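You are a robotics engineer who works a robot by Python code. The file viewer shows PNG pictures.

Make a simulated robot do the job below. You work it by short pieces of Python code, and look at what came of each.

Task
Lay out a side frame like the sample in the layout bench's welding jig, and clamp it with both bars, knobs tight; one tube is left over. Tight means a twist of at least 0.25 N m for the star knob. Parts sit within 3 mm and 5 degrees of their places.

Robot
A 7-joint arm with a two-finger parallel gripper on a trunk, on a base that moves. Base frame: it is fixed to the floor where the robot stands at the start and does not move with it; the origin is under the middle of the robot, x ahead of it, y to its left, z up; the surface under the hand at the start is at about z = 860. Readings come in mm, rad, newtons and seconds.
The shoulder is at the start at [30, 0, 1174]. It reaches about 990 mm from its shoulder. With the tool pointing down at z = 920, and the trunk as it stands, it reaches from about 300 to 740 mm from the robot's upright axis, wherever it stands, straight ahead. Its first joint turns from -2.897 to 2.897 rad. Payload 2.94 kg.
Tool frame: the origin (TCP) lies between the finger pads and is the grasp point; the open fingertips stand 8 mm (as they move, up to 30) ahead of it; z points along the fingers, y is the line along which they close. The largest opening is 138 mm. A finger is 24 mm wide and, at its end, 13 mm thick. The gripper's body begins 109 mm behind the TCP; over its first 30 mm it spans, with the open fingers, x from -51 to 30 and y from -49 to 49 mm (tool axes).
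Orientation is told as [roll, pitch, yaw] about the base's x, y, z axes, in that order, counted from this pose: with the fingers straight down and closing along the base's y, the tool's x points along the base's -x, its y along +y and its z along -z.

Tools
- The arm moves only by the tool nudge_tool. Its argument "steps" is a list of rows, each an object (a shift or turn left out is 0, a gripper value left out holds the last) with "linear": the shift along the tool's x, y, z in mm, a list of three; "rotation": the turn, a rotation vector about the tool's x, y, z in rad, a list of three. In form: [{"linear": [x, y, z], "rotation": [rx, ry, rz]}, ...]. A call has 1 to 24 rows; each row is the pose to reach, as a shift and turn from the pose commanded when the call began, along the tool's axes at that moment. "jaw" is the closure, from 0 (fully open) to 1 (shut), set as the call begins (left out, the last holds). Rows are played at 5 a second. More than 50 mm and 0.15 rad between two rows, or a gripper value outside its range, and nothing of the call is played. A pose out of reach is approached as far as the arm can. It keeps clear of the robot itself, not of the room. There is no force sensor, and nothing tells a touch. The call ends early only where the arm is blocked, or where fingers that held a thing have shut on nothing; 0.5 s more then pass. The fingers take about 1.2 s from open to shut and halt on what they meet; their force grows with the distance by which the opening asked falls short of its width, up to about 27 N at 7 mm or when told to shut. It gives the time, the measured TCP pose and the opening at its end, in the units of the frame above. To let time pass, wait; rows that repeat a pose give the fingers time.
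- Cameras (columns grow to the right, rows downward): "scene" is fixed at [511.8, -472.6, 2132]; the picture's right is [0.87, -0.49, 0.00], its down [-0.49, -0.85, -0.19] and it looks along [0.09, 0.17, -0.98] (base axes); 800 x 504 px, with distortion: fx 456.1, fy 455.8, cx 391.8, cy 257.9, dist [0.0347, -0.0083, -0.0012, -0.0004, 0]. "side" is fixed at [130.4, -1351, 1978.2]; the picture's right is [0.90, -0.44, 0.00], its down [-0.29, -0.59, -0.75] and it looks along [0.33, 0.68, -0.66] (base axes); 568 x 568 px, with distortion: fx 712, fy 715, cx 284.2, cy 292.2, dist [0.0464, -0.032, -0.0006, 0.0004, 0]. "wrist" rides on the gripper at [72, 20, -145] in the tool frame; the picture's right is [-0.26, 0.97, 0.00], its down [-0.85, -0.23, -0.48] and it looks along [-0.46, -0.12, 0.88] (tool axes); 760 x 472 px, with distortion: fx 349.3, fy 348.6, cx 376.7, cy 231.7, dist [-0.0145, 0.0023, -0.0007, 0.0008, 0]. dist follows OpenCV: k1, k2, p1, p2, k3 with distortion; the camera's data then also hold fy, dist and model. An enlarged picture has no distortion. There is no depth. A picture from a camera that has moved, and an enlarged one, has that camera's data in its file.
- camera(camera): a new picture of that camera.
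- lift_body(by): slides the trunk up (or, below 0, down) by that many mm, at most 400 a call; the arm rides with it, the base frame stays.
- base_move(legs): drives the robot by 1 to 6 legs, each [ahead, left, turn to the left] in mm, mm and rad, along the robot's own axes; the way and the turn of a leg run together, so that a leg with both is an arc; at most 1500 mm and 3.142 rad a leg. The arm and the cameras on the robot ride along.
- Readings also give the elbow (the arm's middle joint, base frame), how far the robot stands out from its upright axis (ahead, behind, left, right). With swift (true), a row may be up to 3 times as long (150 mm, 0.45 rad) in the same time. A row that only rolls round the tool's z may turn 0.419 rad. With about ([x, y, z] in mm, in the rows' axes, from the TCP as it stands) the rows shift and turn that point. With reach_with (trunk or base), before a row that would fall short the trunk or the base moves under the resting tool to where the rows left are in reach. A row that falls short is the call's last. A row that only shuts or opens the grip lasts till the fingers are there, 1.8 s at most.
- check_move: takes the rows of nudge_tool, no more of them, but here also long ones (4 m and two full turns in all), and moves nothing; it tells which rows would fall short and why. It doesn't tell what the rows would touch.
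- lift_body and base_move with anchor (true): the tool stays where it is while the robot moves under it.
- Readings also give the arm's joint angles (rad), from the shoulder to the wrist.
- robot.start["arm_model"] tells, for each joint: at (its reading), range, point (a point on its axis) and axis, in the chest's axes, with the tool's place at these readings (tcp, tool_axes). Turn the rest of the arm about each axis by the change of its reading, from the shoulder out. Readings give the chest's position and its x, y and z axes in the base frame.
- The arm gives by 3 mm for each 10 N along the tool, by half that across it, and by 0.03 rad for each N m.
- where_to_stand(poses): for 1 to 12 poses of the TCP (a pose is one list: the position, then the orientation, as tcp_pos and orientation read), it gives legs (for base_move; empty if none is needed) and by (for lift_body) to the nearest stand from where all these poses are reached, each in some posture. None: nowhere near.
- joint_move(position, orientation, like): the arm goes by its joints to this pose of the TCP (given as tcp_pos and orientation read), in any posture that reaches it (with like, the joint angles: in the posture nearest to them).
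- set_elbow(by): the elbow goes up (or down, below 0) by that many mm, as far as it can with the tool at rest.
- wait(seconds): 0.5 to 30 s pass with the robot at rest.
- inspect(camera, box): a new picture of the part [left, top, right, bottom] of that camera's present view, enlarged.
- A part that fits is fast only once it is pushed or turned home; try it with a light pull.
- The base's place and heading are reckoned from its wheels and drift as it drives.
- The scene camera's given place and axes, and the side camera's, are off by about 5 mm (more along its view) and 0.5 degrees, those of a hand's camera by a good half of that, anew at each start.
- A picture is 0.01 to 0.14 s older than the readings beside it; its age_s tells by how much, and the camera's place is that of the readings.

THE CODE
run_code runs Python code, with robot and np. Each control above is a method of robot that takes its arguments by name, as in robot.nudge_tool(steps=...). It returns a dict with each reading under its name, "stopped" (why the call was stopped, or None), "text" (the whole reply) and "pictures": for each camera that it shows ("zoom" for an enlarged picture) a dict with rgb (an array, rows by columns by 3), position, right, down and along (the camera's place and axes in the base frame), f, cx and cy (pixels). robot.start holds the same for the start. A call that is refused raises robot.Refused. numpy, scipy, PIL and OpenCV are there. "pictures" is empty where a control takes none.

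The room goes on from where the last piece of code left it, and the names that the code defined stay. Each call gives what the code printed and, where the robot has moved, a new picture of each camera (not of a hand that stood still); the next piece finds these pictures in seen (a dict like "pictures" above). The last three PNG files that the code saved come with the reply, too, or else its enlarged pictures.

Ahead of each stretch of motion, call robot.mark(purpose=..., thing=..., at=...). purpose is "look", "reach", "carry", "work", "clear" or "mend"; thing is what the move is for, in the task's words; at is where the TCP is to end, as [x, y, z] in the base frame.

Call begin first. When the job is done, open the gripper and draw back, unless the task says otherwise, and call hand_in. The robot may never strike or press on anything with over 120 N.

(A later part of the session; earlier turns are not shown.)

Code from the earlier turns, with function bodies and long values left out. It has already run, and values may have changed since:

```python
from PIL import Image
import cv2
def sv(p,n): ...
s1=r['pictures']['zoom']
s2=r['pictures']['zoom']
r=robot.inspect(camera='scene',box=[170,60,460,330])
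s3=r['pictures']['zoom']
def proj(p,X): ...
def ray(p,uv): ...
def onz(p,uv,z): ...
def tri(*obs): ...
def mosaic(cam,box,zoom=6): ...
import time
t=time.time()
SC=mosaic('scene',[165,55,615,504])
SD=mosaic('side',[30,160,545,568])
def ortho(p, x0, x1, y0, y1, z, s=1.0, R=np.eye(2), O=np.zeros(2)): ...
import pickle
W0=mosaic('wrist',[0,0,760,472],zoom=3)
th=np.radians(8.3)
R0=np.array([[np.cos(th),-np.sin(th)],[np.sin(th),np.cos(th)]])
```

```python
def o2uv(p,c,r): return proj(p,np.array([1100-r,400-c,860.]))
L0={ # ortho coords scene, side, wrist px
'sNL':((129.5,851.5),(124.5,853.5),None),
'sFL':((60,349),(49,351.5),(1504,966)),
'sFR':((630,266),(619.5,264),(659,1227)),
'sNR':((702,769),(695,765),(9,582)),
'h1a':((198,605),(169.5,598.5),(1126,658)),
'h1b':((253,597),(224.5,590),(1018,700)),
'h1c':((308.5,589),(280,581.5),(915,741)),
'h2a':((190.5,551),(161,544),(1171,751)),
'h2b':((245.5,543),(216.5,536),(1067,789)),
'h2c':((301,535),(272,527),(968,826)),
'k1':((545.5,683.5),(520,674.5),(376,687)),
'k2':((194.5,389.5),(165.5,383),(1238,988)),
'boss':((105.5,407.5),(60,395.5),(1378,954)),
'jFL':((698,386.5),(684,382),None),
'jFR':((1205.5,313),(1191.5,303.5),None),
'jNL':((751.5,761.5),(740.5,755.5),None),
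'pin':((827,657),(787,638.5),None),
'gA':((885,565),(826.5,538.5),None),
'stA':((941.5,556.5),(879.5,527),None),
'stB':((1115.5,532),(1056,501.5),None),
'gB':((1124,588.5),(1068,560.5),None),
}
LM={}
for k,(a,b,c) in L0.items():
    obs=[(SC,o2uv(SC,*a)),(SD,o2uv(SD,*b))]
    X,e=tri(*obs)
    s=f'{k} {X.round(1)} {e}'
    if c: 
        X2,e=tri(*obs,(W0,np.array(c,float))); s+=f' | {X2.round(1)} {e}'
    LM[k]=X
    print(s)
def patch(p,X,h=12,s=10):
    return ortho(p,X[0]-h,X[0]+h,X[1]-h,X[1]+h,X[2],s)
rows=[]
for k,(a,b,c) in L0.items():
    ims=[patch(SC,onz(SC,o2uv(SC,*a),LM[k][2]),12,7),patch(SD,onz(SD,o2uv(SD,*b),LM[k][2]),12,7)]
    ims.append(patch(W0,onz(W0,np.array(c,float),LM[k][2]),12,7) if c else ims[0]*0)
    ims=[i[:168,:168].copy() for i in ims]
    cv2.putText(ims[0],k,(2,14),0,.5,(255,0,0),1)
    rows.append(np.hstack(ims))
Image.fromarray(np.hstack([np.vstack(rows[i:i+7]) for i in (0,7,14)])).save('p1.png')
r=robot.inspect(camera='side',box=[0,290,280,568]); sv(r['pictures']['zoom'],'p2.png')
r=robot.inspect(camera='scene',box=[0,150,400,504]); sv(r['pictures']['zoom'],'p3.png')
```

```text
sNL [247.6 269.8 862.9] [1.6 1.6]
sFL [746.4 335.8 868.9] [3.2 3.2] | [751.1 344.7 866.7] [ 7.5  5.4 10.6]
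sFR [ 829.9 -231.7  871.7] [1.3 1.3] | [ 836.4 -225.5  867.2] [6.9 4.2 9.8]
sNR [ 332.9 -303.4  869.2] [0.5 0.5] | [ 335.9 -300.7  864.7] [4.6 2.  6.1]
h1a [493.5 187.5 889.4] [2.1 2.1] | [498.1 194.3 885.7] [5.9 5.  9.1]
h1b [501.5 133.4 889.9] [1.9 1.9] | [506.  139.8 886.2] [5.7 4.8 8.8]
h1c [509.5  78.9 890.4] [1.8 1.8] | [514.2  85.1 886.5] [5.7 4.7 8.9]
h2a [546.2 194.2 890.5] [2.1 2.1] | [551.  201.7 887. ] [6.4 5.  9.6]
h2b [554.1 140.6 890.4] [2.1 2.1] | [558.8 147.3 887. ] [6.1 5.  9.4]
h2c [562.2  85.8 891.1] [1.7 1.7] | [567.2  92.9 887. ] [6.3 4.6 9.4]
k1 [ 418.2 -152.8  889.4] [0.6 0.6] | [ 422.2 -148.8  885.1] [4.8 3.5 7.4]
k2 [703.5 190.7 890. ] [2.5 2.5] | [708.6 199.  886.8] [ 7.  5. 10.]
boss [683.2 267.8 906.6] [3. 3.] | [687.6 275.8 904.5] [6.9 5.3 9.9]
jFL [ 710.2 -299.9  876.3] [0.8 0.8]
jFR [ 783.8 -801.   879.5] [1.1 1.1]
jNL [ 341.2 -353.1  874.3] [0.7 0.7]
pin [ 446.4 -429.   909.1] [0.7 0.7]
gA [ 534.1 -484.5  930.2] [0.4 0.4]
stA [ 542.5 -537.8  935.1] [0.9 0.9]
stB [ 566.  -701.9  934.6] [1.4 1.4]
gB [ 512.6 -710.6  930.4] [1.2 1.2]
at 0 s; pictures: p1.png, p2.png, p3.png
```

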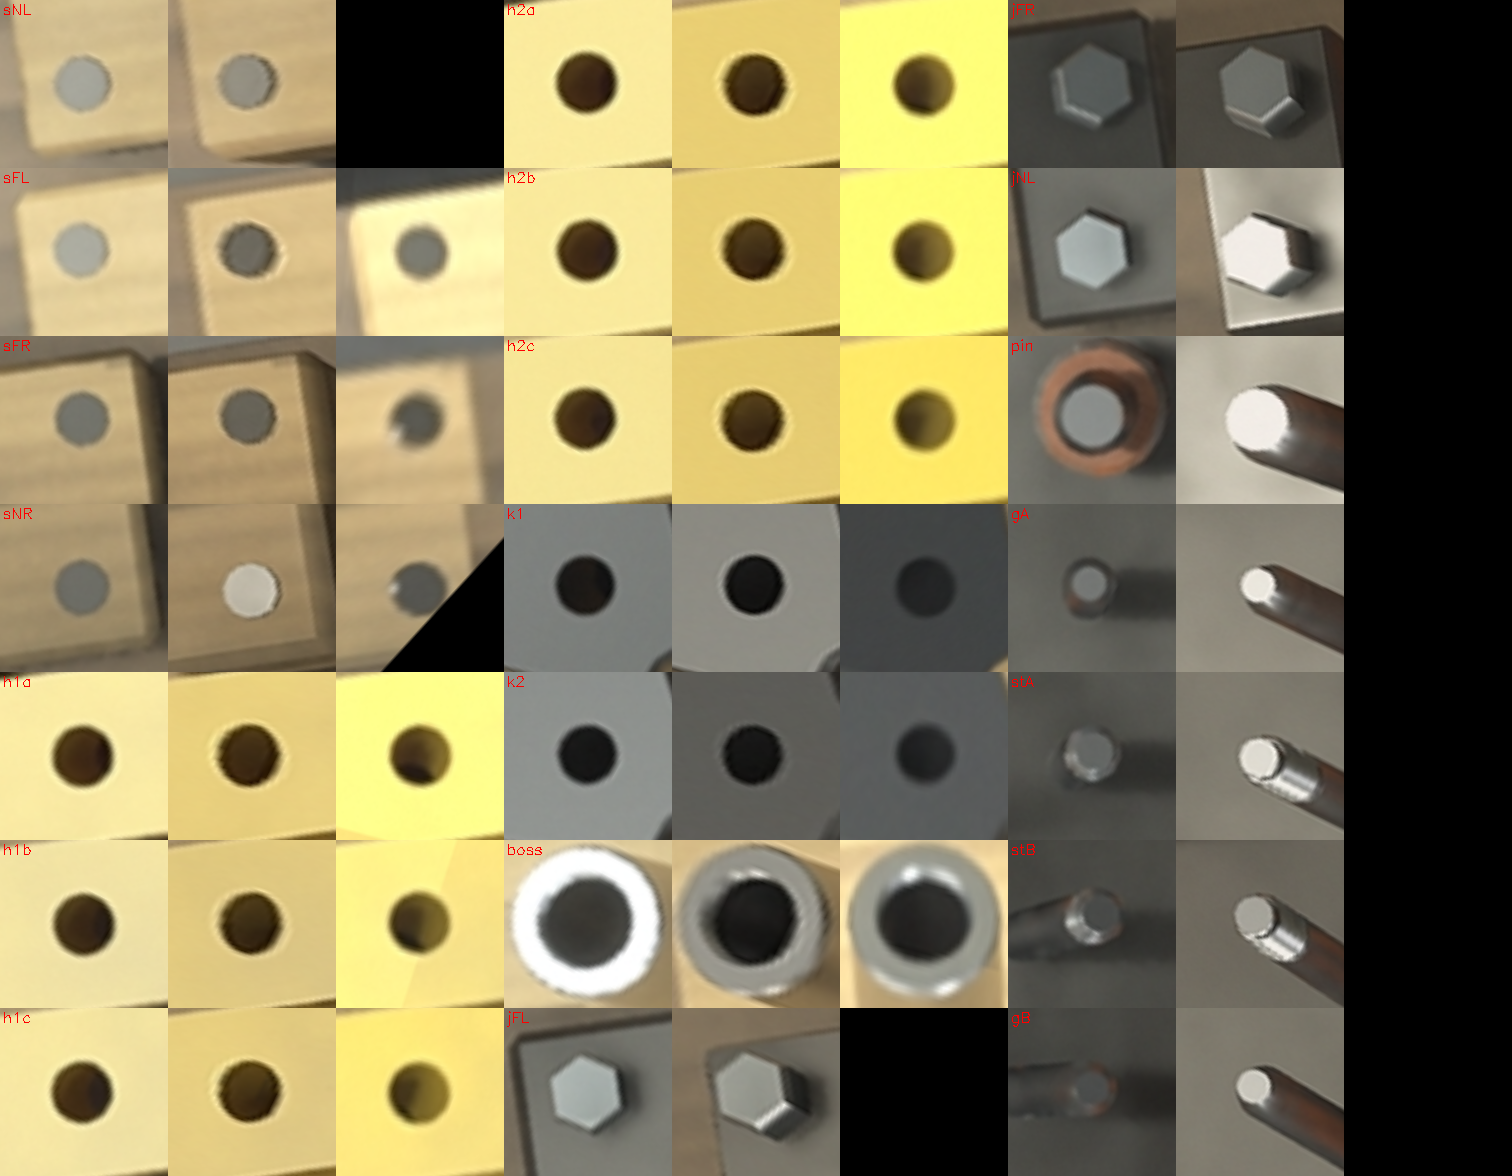

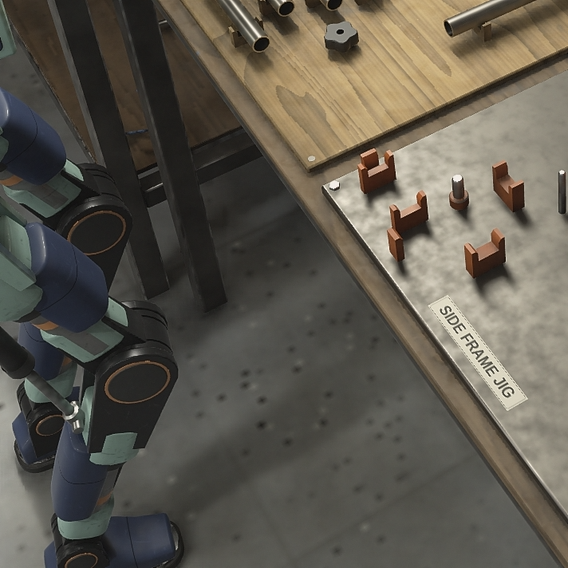

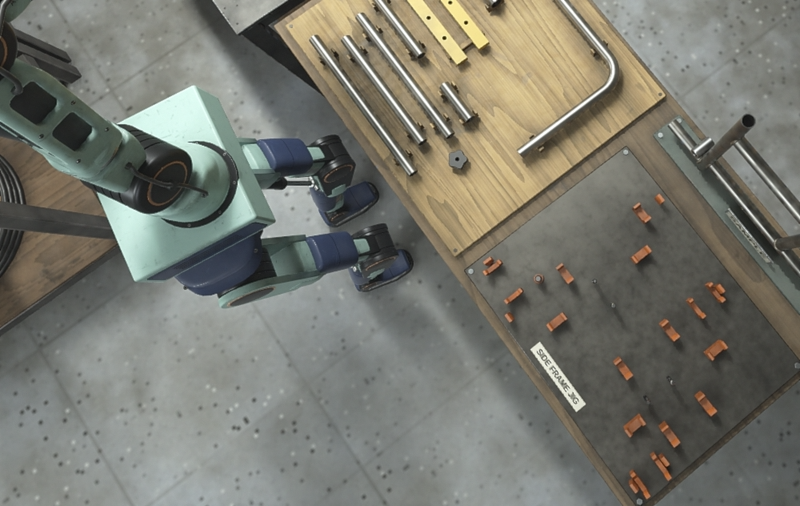

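```python
from scipy.spatial.transform import Rotation as Rot
from scipy.optimize import least_squares
from scipy.ndimage import map_coordinates, gaussian_filter
def circ(p,X,r,search=1.0,dr=0.5,s=10,ang=None):
    """centre of a level circle near X; gives pixel, radius, score"""
    h=r+search+dr+2
    im=ortho(p,X[0]-h,X[0]+h,X[1]-h,X[1]+h,X[2],s).astype(float)
    gy=np.stack([gaussian_filter(im[...,c],1.8,order=(1,0)) for c in range(3)],-1)
    gx=np.stack([gaussian_filter(im[...,c],1.8,order=(0,1)) for c in range(3)],-1)
    a=np.linspace(0,2*np.pi,48,endpoint=False) if ang is None else ang
    best=(-1,)
    o=np.arange(-search*s,search*s+.1,0.5 if search<=1.5 else 1)
    I,J=np.meshgrid(h*s+o,h*s+o,indexing='ij')
    G=[np.sqrt(np.linalg.norm(gy*np.sin(t)+gx*np.cos(t),axis=-1)).astype(np.float32) for t in a]
    for rr in np.arange(r-dr,r+dr+.01,.1):
        sc=0
        for t,g in zip(a,G):
            sc=sc+cv2.remap(g,(J+rr*s*np.cos(t)).astype(np.float32),(I+rr*s*np.sin(t)).astype(np.float32),cv2.INTER_LINEAR)
        i=np.unravel_index(sc.argmax(),sc.shape)
        if sc[i]>best[0]: best=(sc[i],I[i],J[i],rr)
    Xc=np.array([X[0]+h-best[1]/s,X[1]+h-best[2]/s,X[2]])
    return proj(p,Xc),best[3],best[0]/len(a),Xc
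RAD={k:4.3 for k in L0}
RAD.update(sNL=4,sFL=4,sFR=4,sNR=4,boss=11,jFL=5.4,jFR=5.4,jNL=5.4,pin=4.6,gA=2.4,gB=2.4,stA=2.7,stB=2.7)
OBS={'SC':{},'SD':{},'W0':{}}
rows=[]
for k,(a,b,c) in L0.items():
    ims=[]
    for n,p,uv in (('SC',SC,o2uv(SC,*a)),('SD',SD,o2uv(SD,*b)),('W0',W0,c)):
        if uv is None: ims.append(ims[0]*0); continue
        X=onz(p,np.array(uv,float),LM[k][2])
        u,rr,sc,Xc=circ(p,X,RAD[k],1.0,0.3)
        OBS[n][k]=u
        im=patch(p,Xc,12,7)[:168,:168].copy(); cv2.circle(im,(84,84),int(round(rr*7)),(255,0,0),1); cv2.putText(im,f'{k} {rr:.1f}',(2,14),0,.5,(255,0,0),1); ims.append(im)
    rows.append(np.hstack(ims))
Image.fromarray(np.hstack([np.vstack(rows[i:i+7]) for i in (0,7,14)])).save('p1.png')
def adj(p,d):
    q=dict(p); R=Rot.from_rotvec(d[3:]).as_matrix()
    A=np.stack([p['right'],p['down'],p['along']],1); U,_,V=np.linalg.svd(A); A=R@U@V
    q['position']=p['position']+d[:3]; q['right'],q['down'],q['along']=A.T
    return q
keys=list(L0)
def res(x):
    cams={'SC':adj(SC,x[0:6]),'SD':adj(SD,x[6:12]),'W0':adj(W0,x[12:18])}
    P=dict(zip(keys,x[18:].reshape(-1,3)))
    r=[]
    for n in cams:
        for k,u in OBS[n].items(): r+=list((proj(cams[n],P[k])-u)/0.4)
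    r+=list(x[0:3]/4)+list(x[3:6]/.006)+list(x[6:9]/4)+list(x[9:12]/.006)+list(x[12:15]/2)+list(x[15:18]/.0035)
    for g in (['sNL','sFL','sFR','sNR'],['jFL','jFR','jNL'],['h1a','h1b','h1c','h2a','h2b','h2c'],['k1','k2'],['gA','gB'],['stA','stB']):
        z=np.array([P[k][2] for k in g]); r+=list((z-z.mean())/.1)
    return np.array(r)
x0=np.concatenate([np.zeros(18)]+[LM[k] for k in keys])
so=least_squares(res,x0,x_scale='jac'); x=so.x
np.set_printoptions(suppress=True,precision=4,linewidth=160)
print(so.cost,x[:18].reshape(3,6))
LM=dict(zip(keys,x[18:].reshape(-1,3)))
for k in keys: print(k,LM[k].round(1))
SCc,SDc,W0c=adj(SC,x[0:6]),adj(SD,x[6:12]),adj(W0,x[12:18])
for a,b in (('sNL','sNR'),('sFL','sFR'),('sNL','sFL'),('sNR','sFR'),('jFL','jFR'),('jNL','jFL'),('h1a','h1c'),('h2a','h2c'),('gA','stA'),('gB','stB'),('stA','stB')):
    d=LM[b]-LM[a]; print(a,b,np.linalg.norm(d[:2]).round(2),(np.degrees(np.arctan2(d[1],d[0]))%90).round(2))
```

```text
46.12021588829182 [[ 1.57    5.4903  4.5065  0.0023 -0.0064  0.0033]
 [-2.0585  1.8484  3.7959  0.0008 -0.0021 -0.0055]
 [ 0.1212 -1.8347 -2.0755  0.0021  0.0037  0.0018]]
sNL [256.2 277.5 865.8]
sFL [758.7 351.4 865.8]
sFR [ 843.3 -220.   865.8]
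sNR [ 340.7 -294.   865.8]
h1a [502.7 198.2 889.3]
h1b [510.7 144.  889.3]
h1c [518.7  89.8 889.3]
h2a [555.9 206.  889.3]
h2b [564.  151.8 889.3]
h2c [572.   97.6 889.3]
k1 [ 427.1 -142.8  887.3]
k2 [714.9 204.2 887.3]
boss [694.4 281.2 904.9]
jFL [ 721.4 -289.2  871.4]
jFR [ 796.3 -794.8  871.4]
jNL [ 348.8 -344.2  871.5]
pin [ 455.1 -420.4  905.4]
gA [ 543.8 -475.6  925.5]
stA [ 552.1 -529.6  929.6]
stB [ 576.1 -694.5  929.4]
gB [ 522.1 -703.6  925.5]
sNL sNR 577.78 8.41
sFL sFR 577.6 8.42
sNL sFL 507.96 8.36
sNR sFR 508.07 8.38
jFL jFR 511.12 8.42
jNL jFL 376.64 8.39
h1a h1c 109.56 8.42
h2a h2c 109.56 8.42
gA stA 54.58 8.68
gB stB 54.75 9.51
stA stB 166.71 8.29
at 0 s; pictures: p1.png
```

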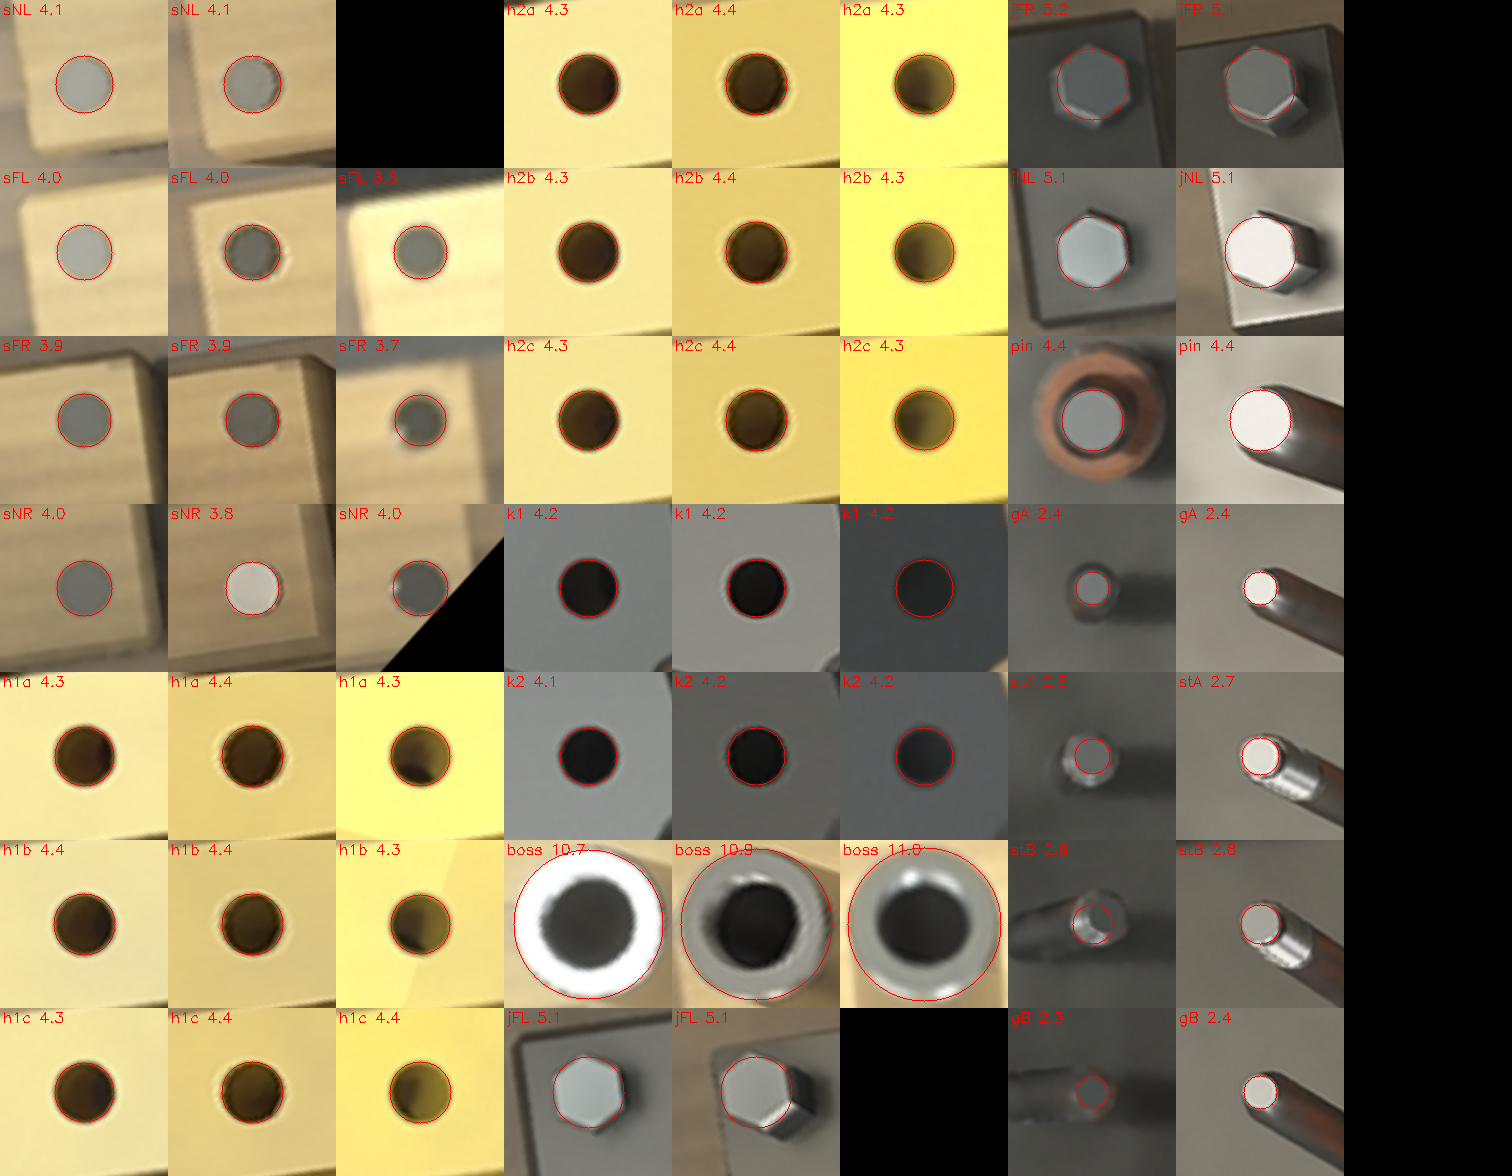

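```python
X=onz(SC,o2uv(SC,*L0['stB'][0]),934.6)+np.array([1.1,-1.0,0])
OBS['SC']['stB']=circ(SC,X,2.7,.5,.1)[0]
OBS['W0'].pop('sNR',None);OBS['W0'].pop('sFR',None)
def res2(x):
    P=dict(zip(keys,x[18:].reshape(-1,3)))
    r=[(np.linalg.norm(P[a]-P[b])-l)/.1 for a,b,l in (('sNL','sNR',580),('sFL','sFR',580),('sNL','sFL',510),('sNR','sFR',510))]
    return np.concatenate([res(x),r])
so=least_squares(res2,x,x_scale='jac'); x=so.x
print(so.cost,x[:18].reshape(3,6))
LM=dict(zip(keys,x[18:].reshape(-1,3)))
d=LM['sFR']-LM['sFL']+LM['sNR']-LM['sNL']; TH=np.arctan2(d[1],d[0])+np.pi/2; print(np.degrees(TH))
RT=Rot.from_euler('z',TH).as_matrix()
def toT(p,R=None,t=np.zeros(3)):
    R=RT if R is None else R
    q=dict(p); q['position']=R.T@(p['position']-t)
    for k in ('right','down','along'): q[k]=R.T@p[k]
    return q
camd={'scene':x[0:6].copy(),'side':x[6:12].copy()}
SCt,SDt,W0t=toT(adj(SC,x[0:6])),toT(adj(SD,x[6:12])),toT(adj(W0,x[12:18]))
LT={k:RT.T@v for k,v in LM.items()}
for k in keys: print(k,LT[k].round(1))
def grid(p,x0,x1,y0,y1,z,s,step=20):
    im=ortho(p,x0,x1,y0,y1,z,s).copy(); ov=im.copy()
    for a in np.arange(np.ceil(x0/step)*step,x1,step):
        r=int(round((x1-a)*s)); cv2.line(ov,(0,r),(im.shape[1],r),(0,255,255),1)
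    for a in np.arange(np.ceil(y0/step)*step,y1,step):
        c=int(round((y1-a)*s)); cv2.line(ov,(c,0),(c,im.shape[0]),(0,255,255),1)
    im=cv2.addWeighted(im,.8,ov,.2,0)
    for a in np.arange(np.ceil(x0/step)*step,x1,step): cv2.putText(im,f'{a:.0f}',(0,int((x1-a)*s)-2),0,.4,(0,255,255),1)
    for a in np.arange(np.ceil(y0/step)*step,y1,step): cv2.putText(im,f'{a:.0f}',(int((y1-a)*s)+2,11),0,.4,(0,255,255),1)
    return im
def S(im,n): Image.fromarray(im).save(n)
S(grid(SCt,290,580,-200,240,888,3.2),'p1.png')
S(grid(SCt,500,820,-300,220,888,2.8),'p2.png')
```

```text
10.03288018786442 [[ 0.2319  2.4951  5.9649  0.0037 -0.0088  0.003 ]
 [-1.6431 -2.9666  5.0456  0.0012 -0.0023 -0.0055]
 [ 0.3528  0.118  -2.7526  0.0012  0.0021  0.002 ]]
8.398787551712473
sNL [295.3 238.5 863.5]
sFL [805.3 238.6 863.6]
sFR [ 805.2 -341.4  863.5]
sNR [ 295.3 -341.5  863.6]
h1a [528.3 123.7 887.2]
h1b [528.3  68.7 887.2]
h1c [528.3  13.7 887.2]
h2a [582.3 123.7 887.2]
h2b [582.4  68.7 887.2]
h2c [582.4  13.7 887.2]
k1 [ 403.2 -204.1  885.3]
k2 [740.   98.6 885.3]
boss [730.9 178.2 902.8]
jFL [ 674.  -392.4  869.2]
jFR [ 674.  -905.4  869.1]
jNL [ 296.  -392.4  869.2]
pin [ 390.3 -483.7  903.2]
gA [ 470.2 -551.5  923.3]
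stA [ 470.3 -606.5  928.3]
stB [ 470.1 -774.6  928.3]
gB [ 415.3 -774.6  923.3]
at 0 s; pictures: p1.png, p2.png
```

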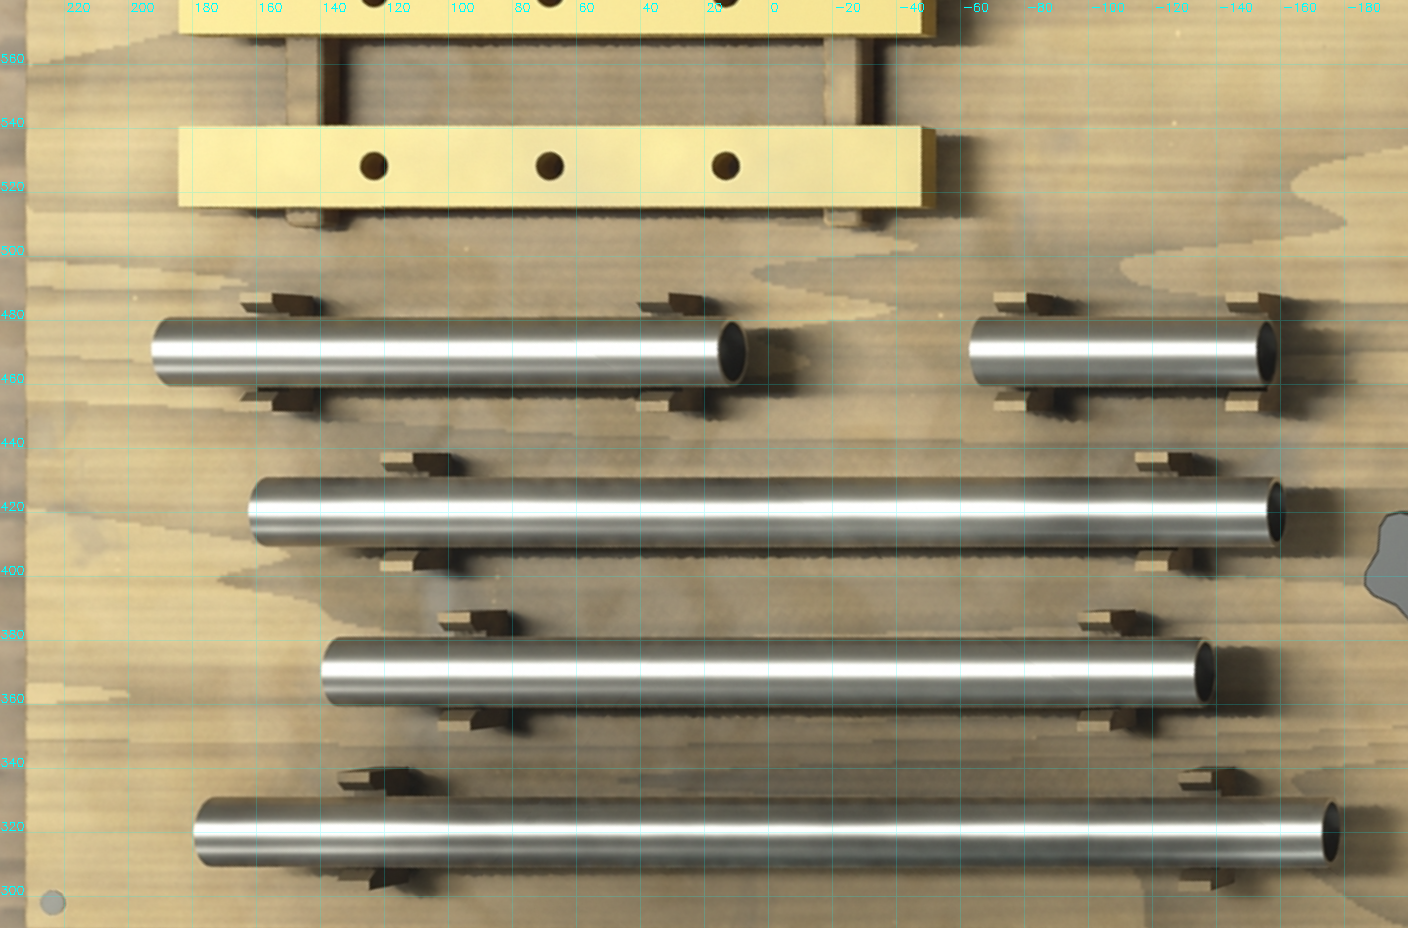

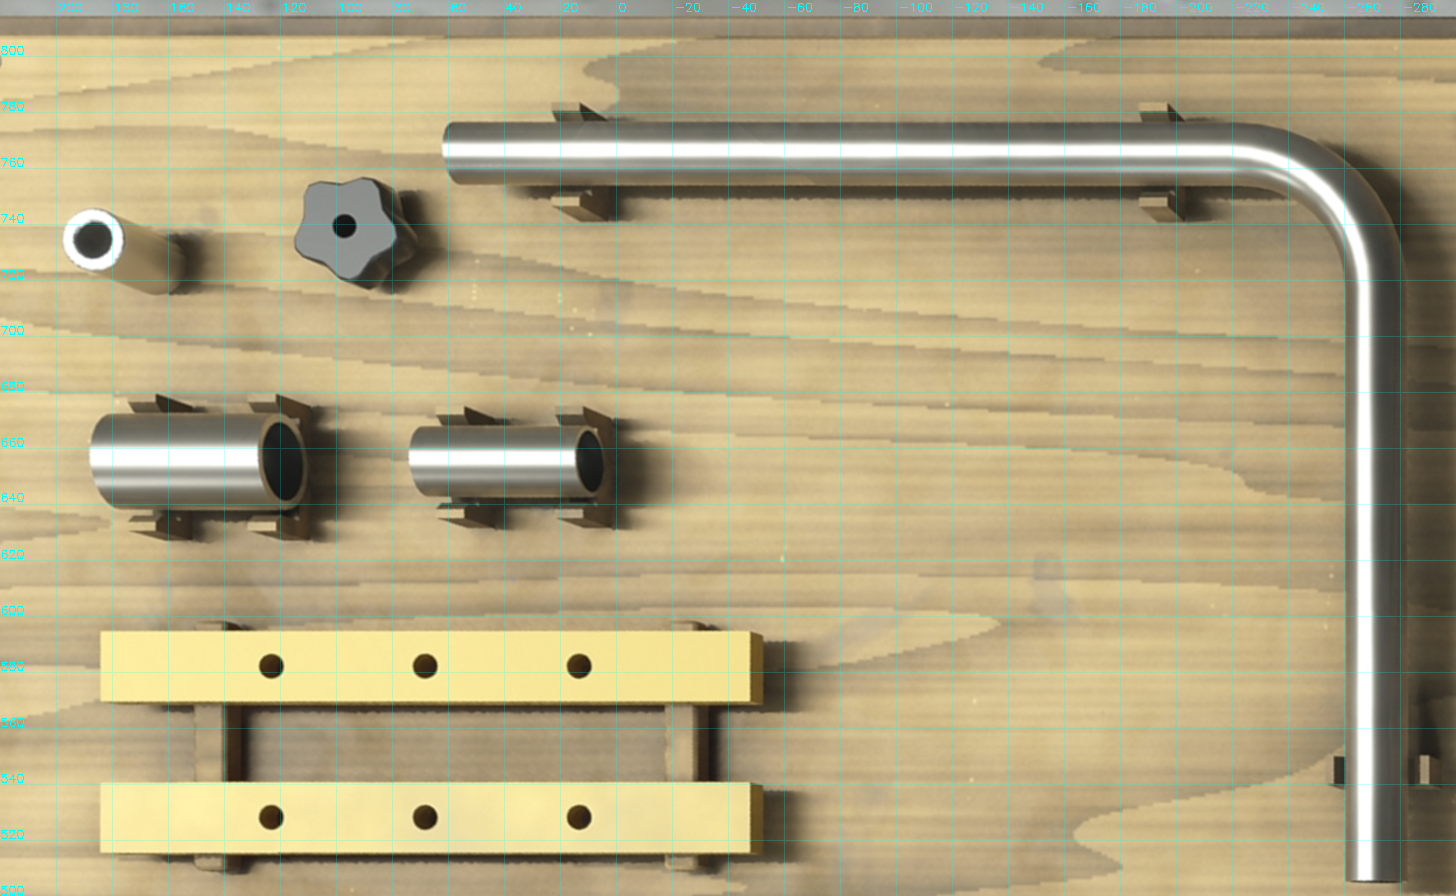

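```python
def unit(v): v=np.asarray(v,float); return v/np.linalg.norm(v,axis=-1,keepdims=True)
def cyl_pts(p,A,B,r,n=24,ends=(1,1),span=(0.04,0.96)):
    """outline points (3D) and outward 3D normals"""
    a=unit(B-A); c=p['position']; d=(c-A)-((c-A)@a)*a; D=np.linalg.norm(d); e1=d/D; e2=np.cross(a,e1)
    ph=np.arccos(r/D); P=[];Tn=[]
    for s in (1,-1):
        nrm=np.cos(ph)*e1+s*np.sin(ph)*e2
        for t in np.linspace(*span,n): P.append(A+t*(B-A)+r*nrm); Tn.append(a)
    for E,o,use in ((A,-a,ends[0]),(B,a,ends[1])):
        if not use: continue
        vis=(c-E)@o>0
        for t in np.linspace(-1.1,1.1,12)+(np.pi if vis else 0):
            P.append(E+r*(np.cos(t)*e1+np.sin(t)*e2)); Tn.append(-np.sin(t)*e1+np.cos(t)*e2)
    return np.array(P),np.array(Tn)
def edges(p,P,Tn,w):
    u=proj(p,P); t=unit(proj(p,P+.05*Tn)-u); n=np.stack([-t[:,1],t[:,0]],1)
    o=np.arange(-w-3,w+3.01,.25)
    q=(u[:,None]+o[None,:,None]*n[:,None])
    pr=0
    for k in (-1,0,1):
        qq=(q+k*t[:,None]).astype(np.float32)
        pr=pr+cv2.remap(p['rgb'],qq[...,0],qq[...,1],cv2.INTER_LINEAR).astype(float)/3
    g=np.linalg.norm(gaussian_filter(pr,(0,3,0),order=(0,1,0)),axis=-1)*4
    g=g*np.exp(-.5*(o/w)**2)*(abs(o)<=w)
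    i=g.argmax(1); H,W=p['rgb'].shape[:2]
    ok=(g.max(1)>2.5)&(u[:,0]>3)&(u[:,1]>3)&(u[:,0]<W-3)&(u[:,1]<H-3)
    if 'mask' in p: ok&=p['mask'][np.clip(u[:,1].astype(int),0,H-1),np.clip(u[:,0].astype(int),0,W-1)]
    return u+o[i][:,None]*n,n,ok
def efit(cams,model,x,ws=(8,5,3,2),prior=None):
    x=np.array(x,float); x0=x.copy()
    for w in ws:
        E=[edges(p,*model(p,x),w) for p in cams]
        def f(x):
            r=[(((proj(p,model(p,x)[0])-u)*n).sum(1))[ok] for p,(u,n,ok) in zip(cams,E)]
            r.append((x-x0)/(30 if prior is None else np.array(prior)))
            return np.concatenate(r)
        so=least_squares(f,x,loss='cauchy',f_scale=max(.5,w/5)); x=so.x
    return x,np.median(abs(so.fun))
def draw(p,P,im=None,col=(255,0,0)):
    im=p['rgb'].copy() if im is None else im
    for u in proj(p,P):
        if np.all(abs(u)<1e4): cv2.circle(im,tuple(np.round(u*16).astype(int)),20,col,-1,cv2.LINE_AA,4)
    return im
def crop(p,im,P,m=40):
    u=proj(p,P); a=np.maximum(u.min(0)-m,0).astype(int); b=(u.max(0)+m).astype(int)
    return im[a[1]:b[1],a[0]:b[0]]
T0={'post':(320,175,-175,11),'spare':(370,135,-136,11),'rail':(420,158,-158,11),'brace':(470,187,11,11),'lever':(470,-66,-155,11),'caster':(655.5,180,120,16.5),'socket':(655.5,69,9,12.5)}
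TB={}
m=lambda p,x: cyl_pts(p,x[0:3],x[3:6],x[6])
for k,(v,a,b,r) in T0.items():
    x_,e=efit([SCt,SDt,W0t] if k!='lever' else [SCt,SDt],m,[v,a,888+(r-11),v,b,888+(r-11),r])
    TB[k]=x_; print(k,x_.round(2),round(e,2),np.linalg.norm(x_[:3]-x_[3:6]).round(2),((x_[:3]+x_[3:6])/2).round(2))
xa,e=efit([SCt,SDt,W0t],lambda p,x: cyl_pts(p,x[0:3],x[3:6],x[6],ends=(1,0)),[765.5,57,888,765.5,-210,888,11],prior=[30,30,30,30,.1,30,30]); print(xa.round(2),e)
xb,e=efit([SCt,SDt],lambda p,x: cyl_pts(p,x[0:3],x[3:6],x[6],ends=(1,0)),[506,-271,888,710,-271,888,11],prior=[30,30,30,.1,30,30,30]); print(xb.round(2),e)
for p,n in ((SDt,'p1.png'),(SCt,'p2.png')):
    P=np.vstack([m(p,v)[0] for v in list(TB.values())+[xa,xb]])
    S(crop(p,draw(p,P),P),n)
```

```text
post [ 320.2   173.21  888.04  319.97 -175.22  888.75   10.97] 0.21 348.43 [320.08  -1.01 888.39]
spare [ 370.22  133.55  888.06  369.88 -135.71  888.71   10.99] 0.04 269.26 [370.05  -1.08 888.38]
rail [ 420.13  156.1   888.11  419.96 -158.2   888.82   11.01] 0.04 314.3 [420.04  -1.05 888.47]
brace [470.27 186.27 887.94 469.85  11.78 888.99  10.99] 0.18 174.49 [470.06  99.03 888.46]
lever [ 470.43  -67.06  887.78  469.83 -155.23  889.03   11.  ] 0.23 88.18 [ 470.13 -111.15  888.4 ]
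caster [655.37 178.04 888.03 655.11 119.7  888.25  17.03] 0.1 58.34 [655.24 148.87 888.14]
socket [655.46  67.84 887.95 654.59  10.01 889.27  12.53] 0.24 57.85 [655.03  38.92 888.61]
[ 765.17   56.6   888.34  764.84 -210.    888.72   10.97] 0.22787051480610648
[ 505.36 -271.63  888.22  710.   -271.12  887.83   10.81] 0.1212482610694286
at 0 s; pictures: p1.png, p2.png
```

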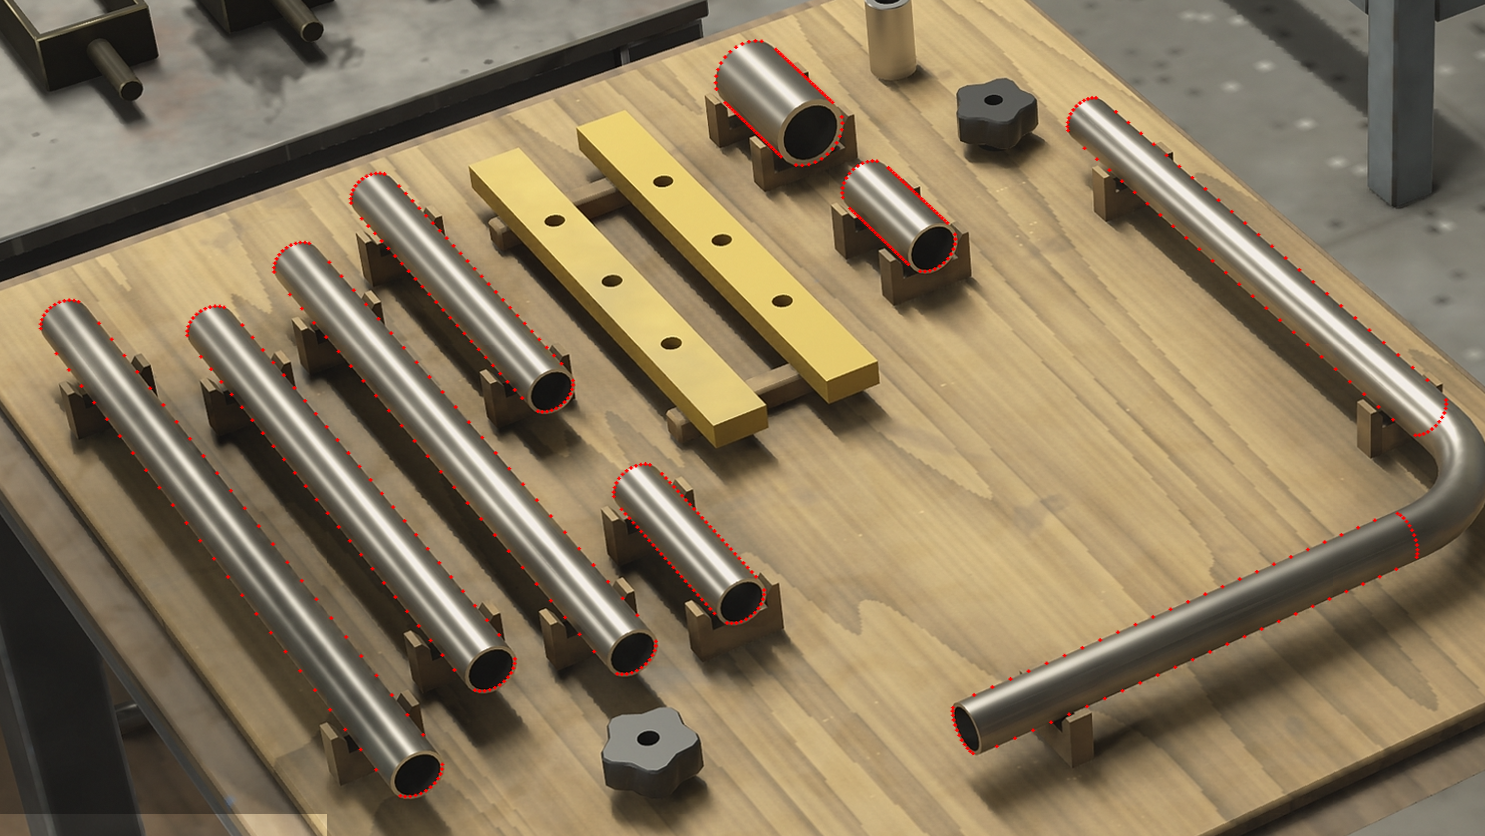

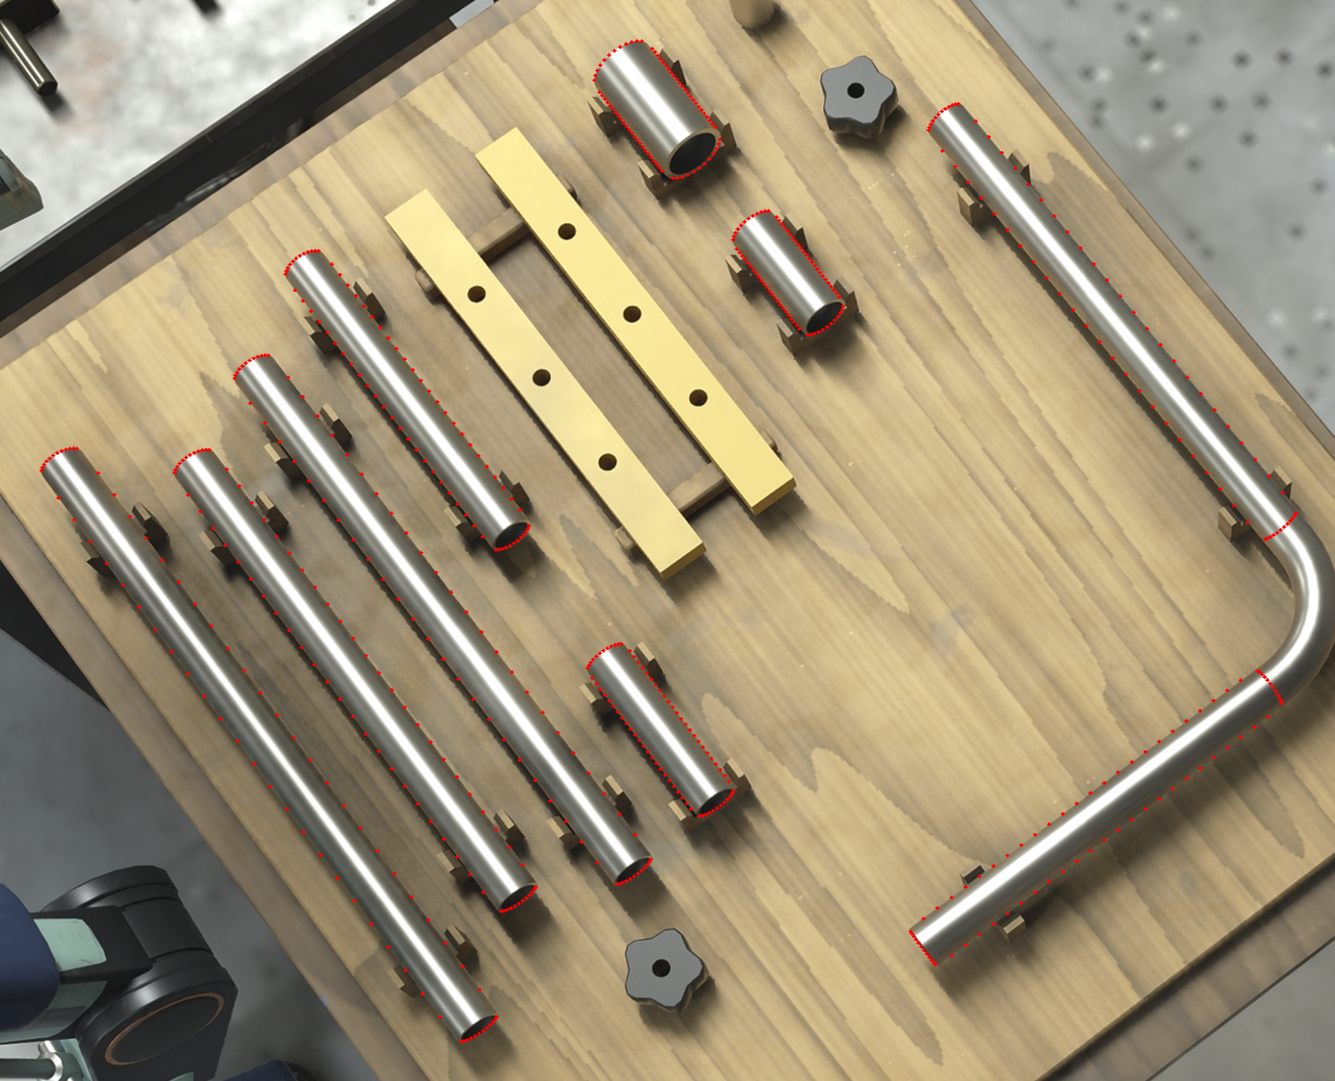

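```python
def b2uv(c,r):
    P=np.array([700-r/2.5,-360-c/2.5])@R0.T
    return proj(SC,np.array([P[0],P[1],875.]))
def c2uv(c,r): return np.array([c+650.,r+800.])
for a,b in (((933,760),(984,961)),((933,724),(1020,937)),((1289,557),(1481,1153)),((331,203),(1091,229)),((552,973),(496,839)),((898,1028),(672,1178)),((552,1027),(438,869)),((898,974),(732,1143))):
    print(tri((SCt,b2uv(*a)),(SDt,c2uv(*b))))
S(grid(SCt,285,690,-660,-380,900,3.5,10),'p1.png')
S(grid(SCt,285,690,-920,-660,900,3.5,10),'p2.png')
```

```text
(array([ 408.1762, -725.6121,  900.3134]), array([0.2, 0.2]))
(array([ 422.2003, -725.3537,  901.3752]), array([0., 0.]))
(array([ 487.9886, -865.0783,  902.3805]), array([0., 0.]))
(array([ 626.9411, -488.1341,  901.8863]), array([0.2, 0.2]))
(array([ 320.977 , -576.7131,  865.6237]), array([0.1, 0.1]))
(array([ 299.218 , -716.63  ,  866.3824]), array([0.3, 0.3]))
(array([ 299.2403, -576.7412,  866.069 ]), array([0.2, 0.2]))
(array([ 320.9494, -716.6032,  866.3149]), array([0.3, 0.3]))
at 0 s; pictures: p1.png, p2.png
```

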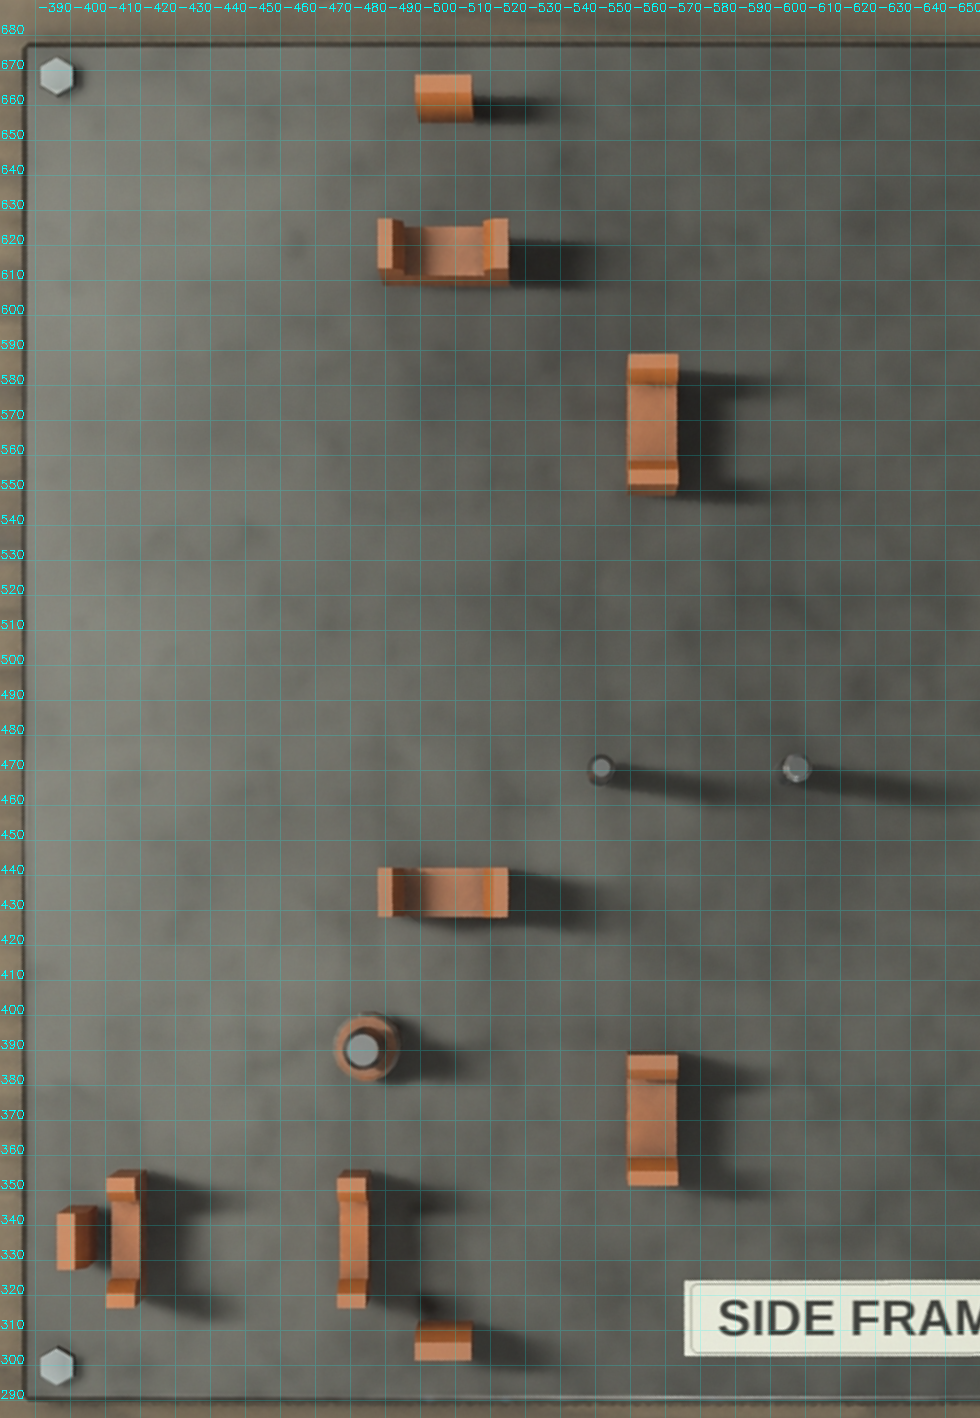

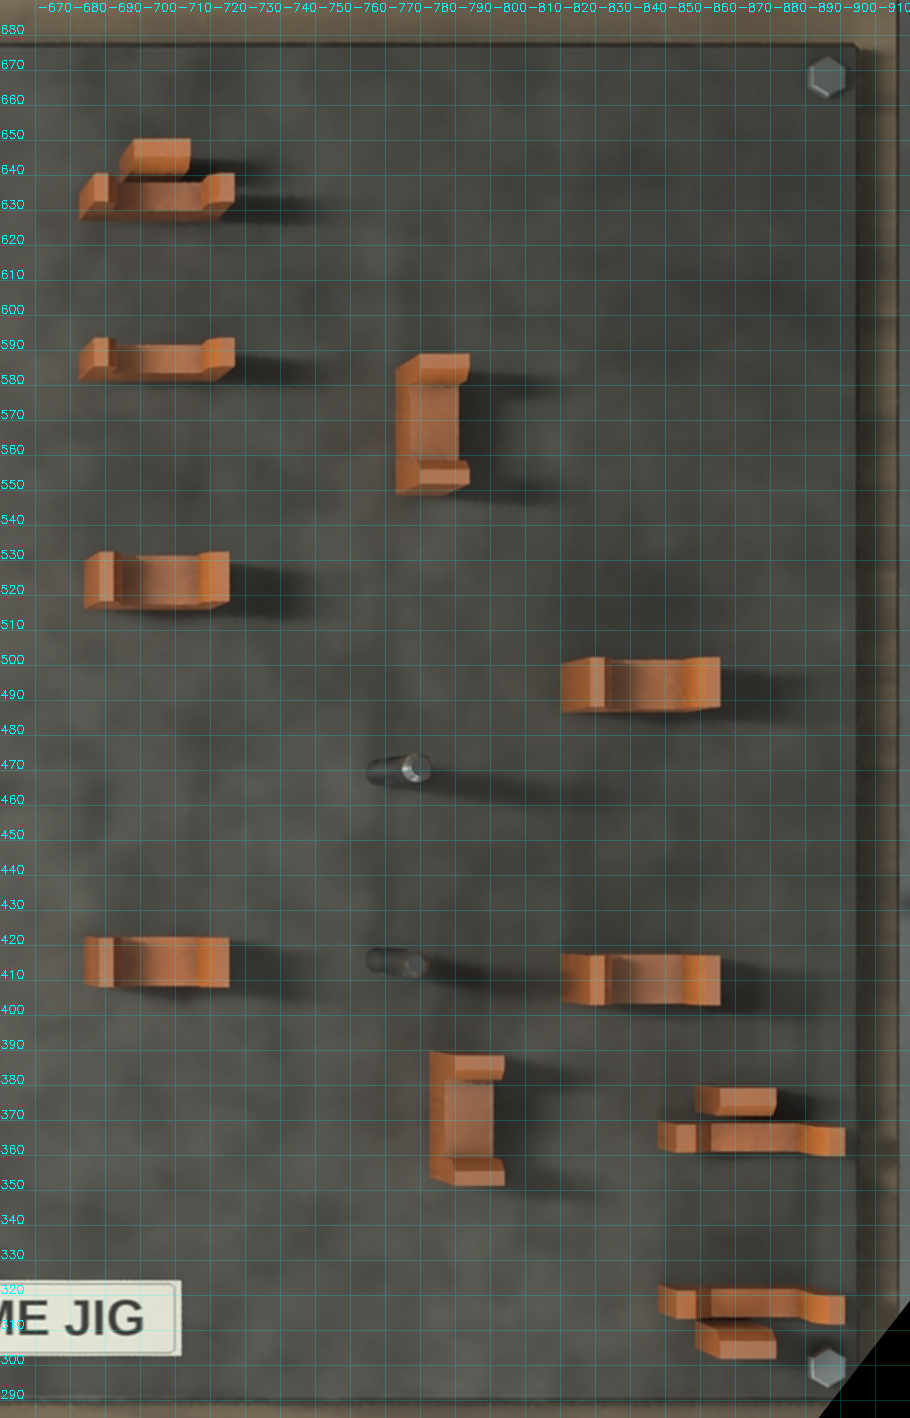

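```python
def fixed(cam,box):
    return toT(adj(robot.inspect(camera=cam,box=[int(round(b)) for b in box])['pictures']['zoom'],camd[cam]))
a=fixed('scene',[20,190,300,380]); b=fixed('side',[0,280,200,568])
for p,n in ((a,'p1.png'),(b,'p2.png')):
    im=p['rgb'].copy()
    # lines: base x = 100,150,200 at z=800 (red) and z=500 (green)
    for z,col in ((800,(255,0,0)),(500,(0,255,0)),(1034,(255,255,0))):
        for xx in (100,150,200):
            P=np.array([[xx,y,z] for y in np.arange(-200,201,10)])@RT
            draw(p,P,im,col)
    S(cv2.resize(im,None,fx=1.6,fy=1.6,interpolation=cv2.INTER_CUBIC),n)
print(tri((SCt,b2uv(1419,1106)),(SDt,proj(SDt,[268,-925,854]))), onz(SCt,b2uv(700,1105),854), onz(SDt,c2uv(400,1040),854))
S(grid(SCt,370,440,-240,-170,885.3,12,10),'p3.png')
```

```text
(array([ 266.4872, -928.0448,  861.0175]), array([0.7, 0.7])) [ 266.0735 -637.4126  854.    ] [ 260.1715 -619.0406  854.    ]
at 0 s; pictures: p1.png, p2.png, p3.png
```

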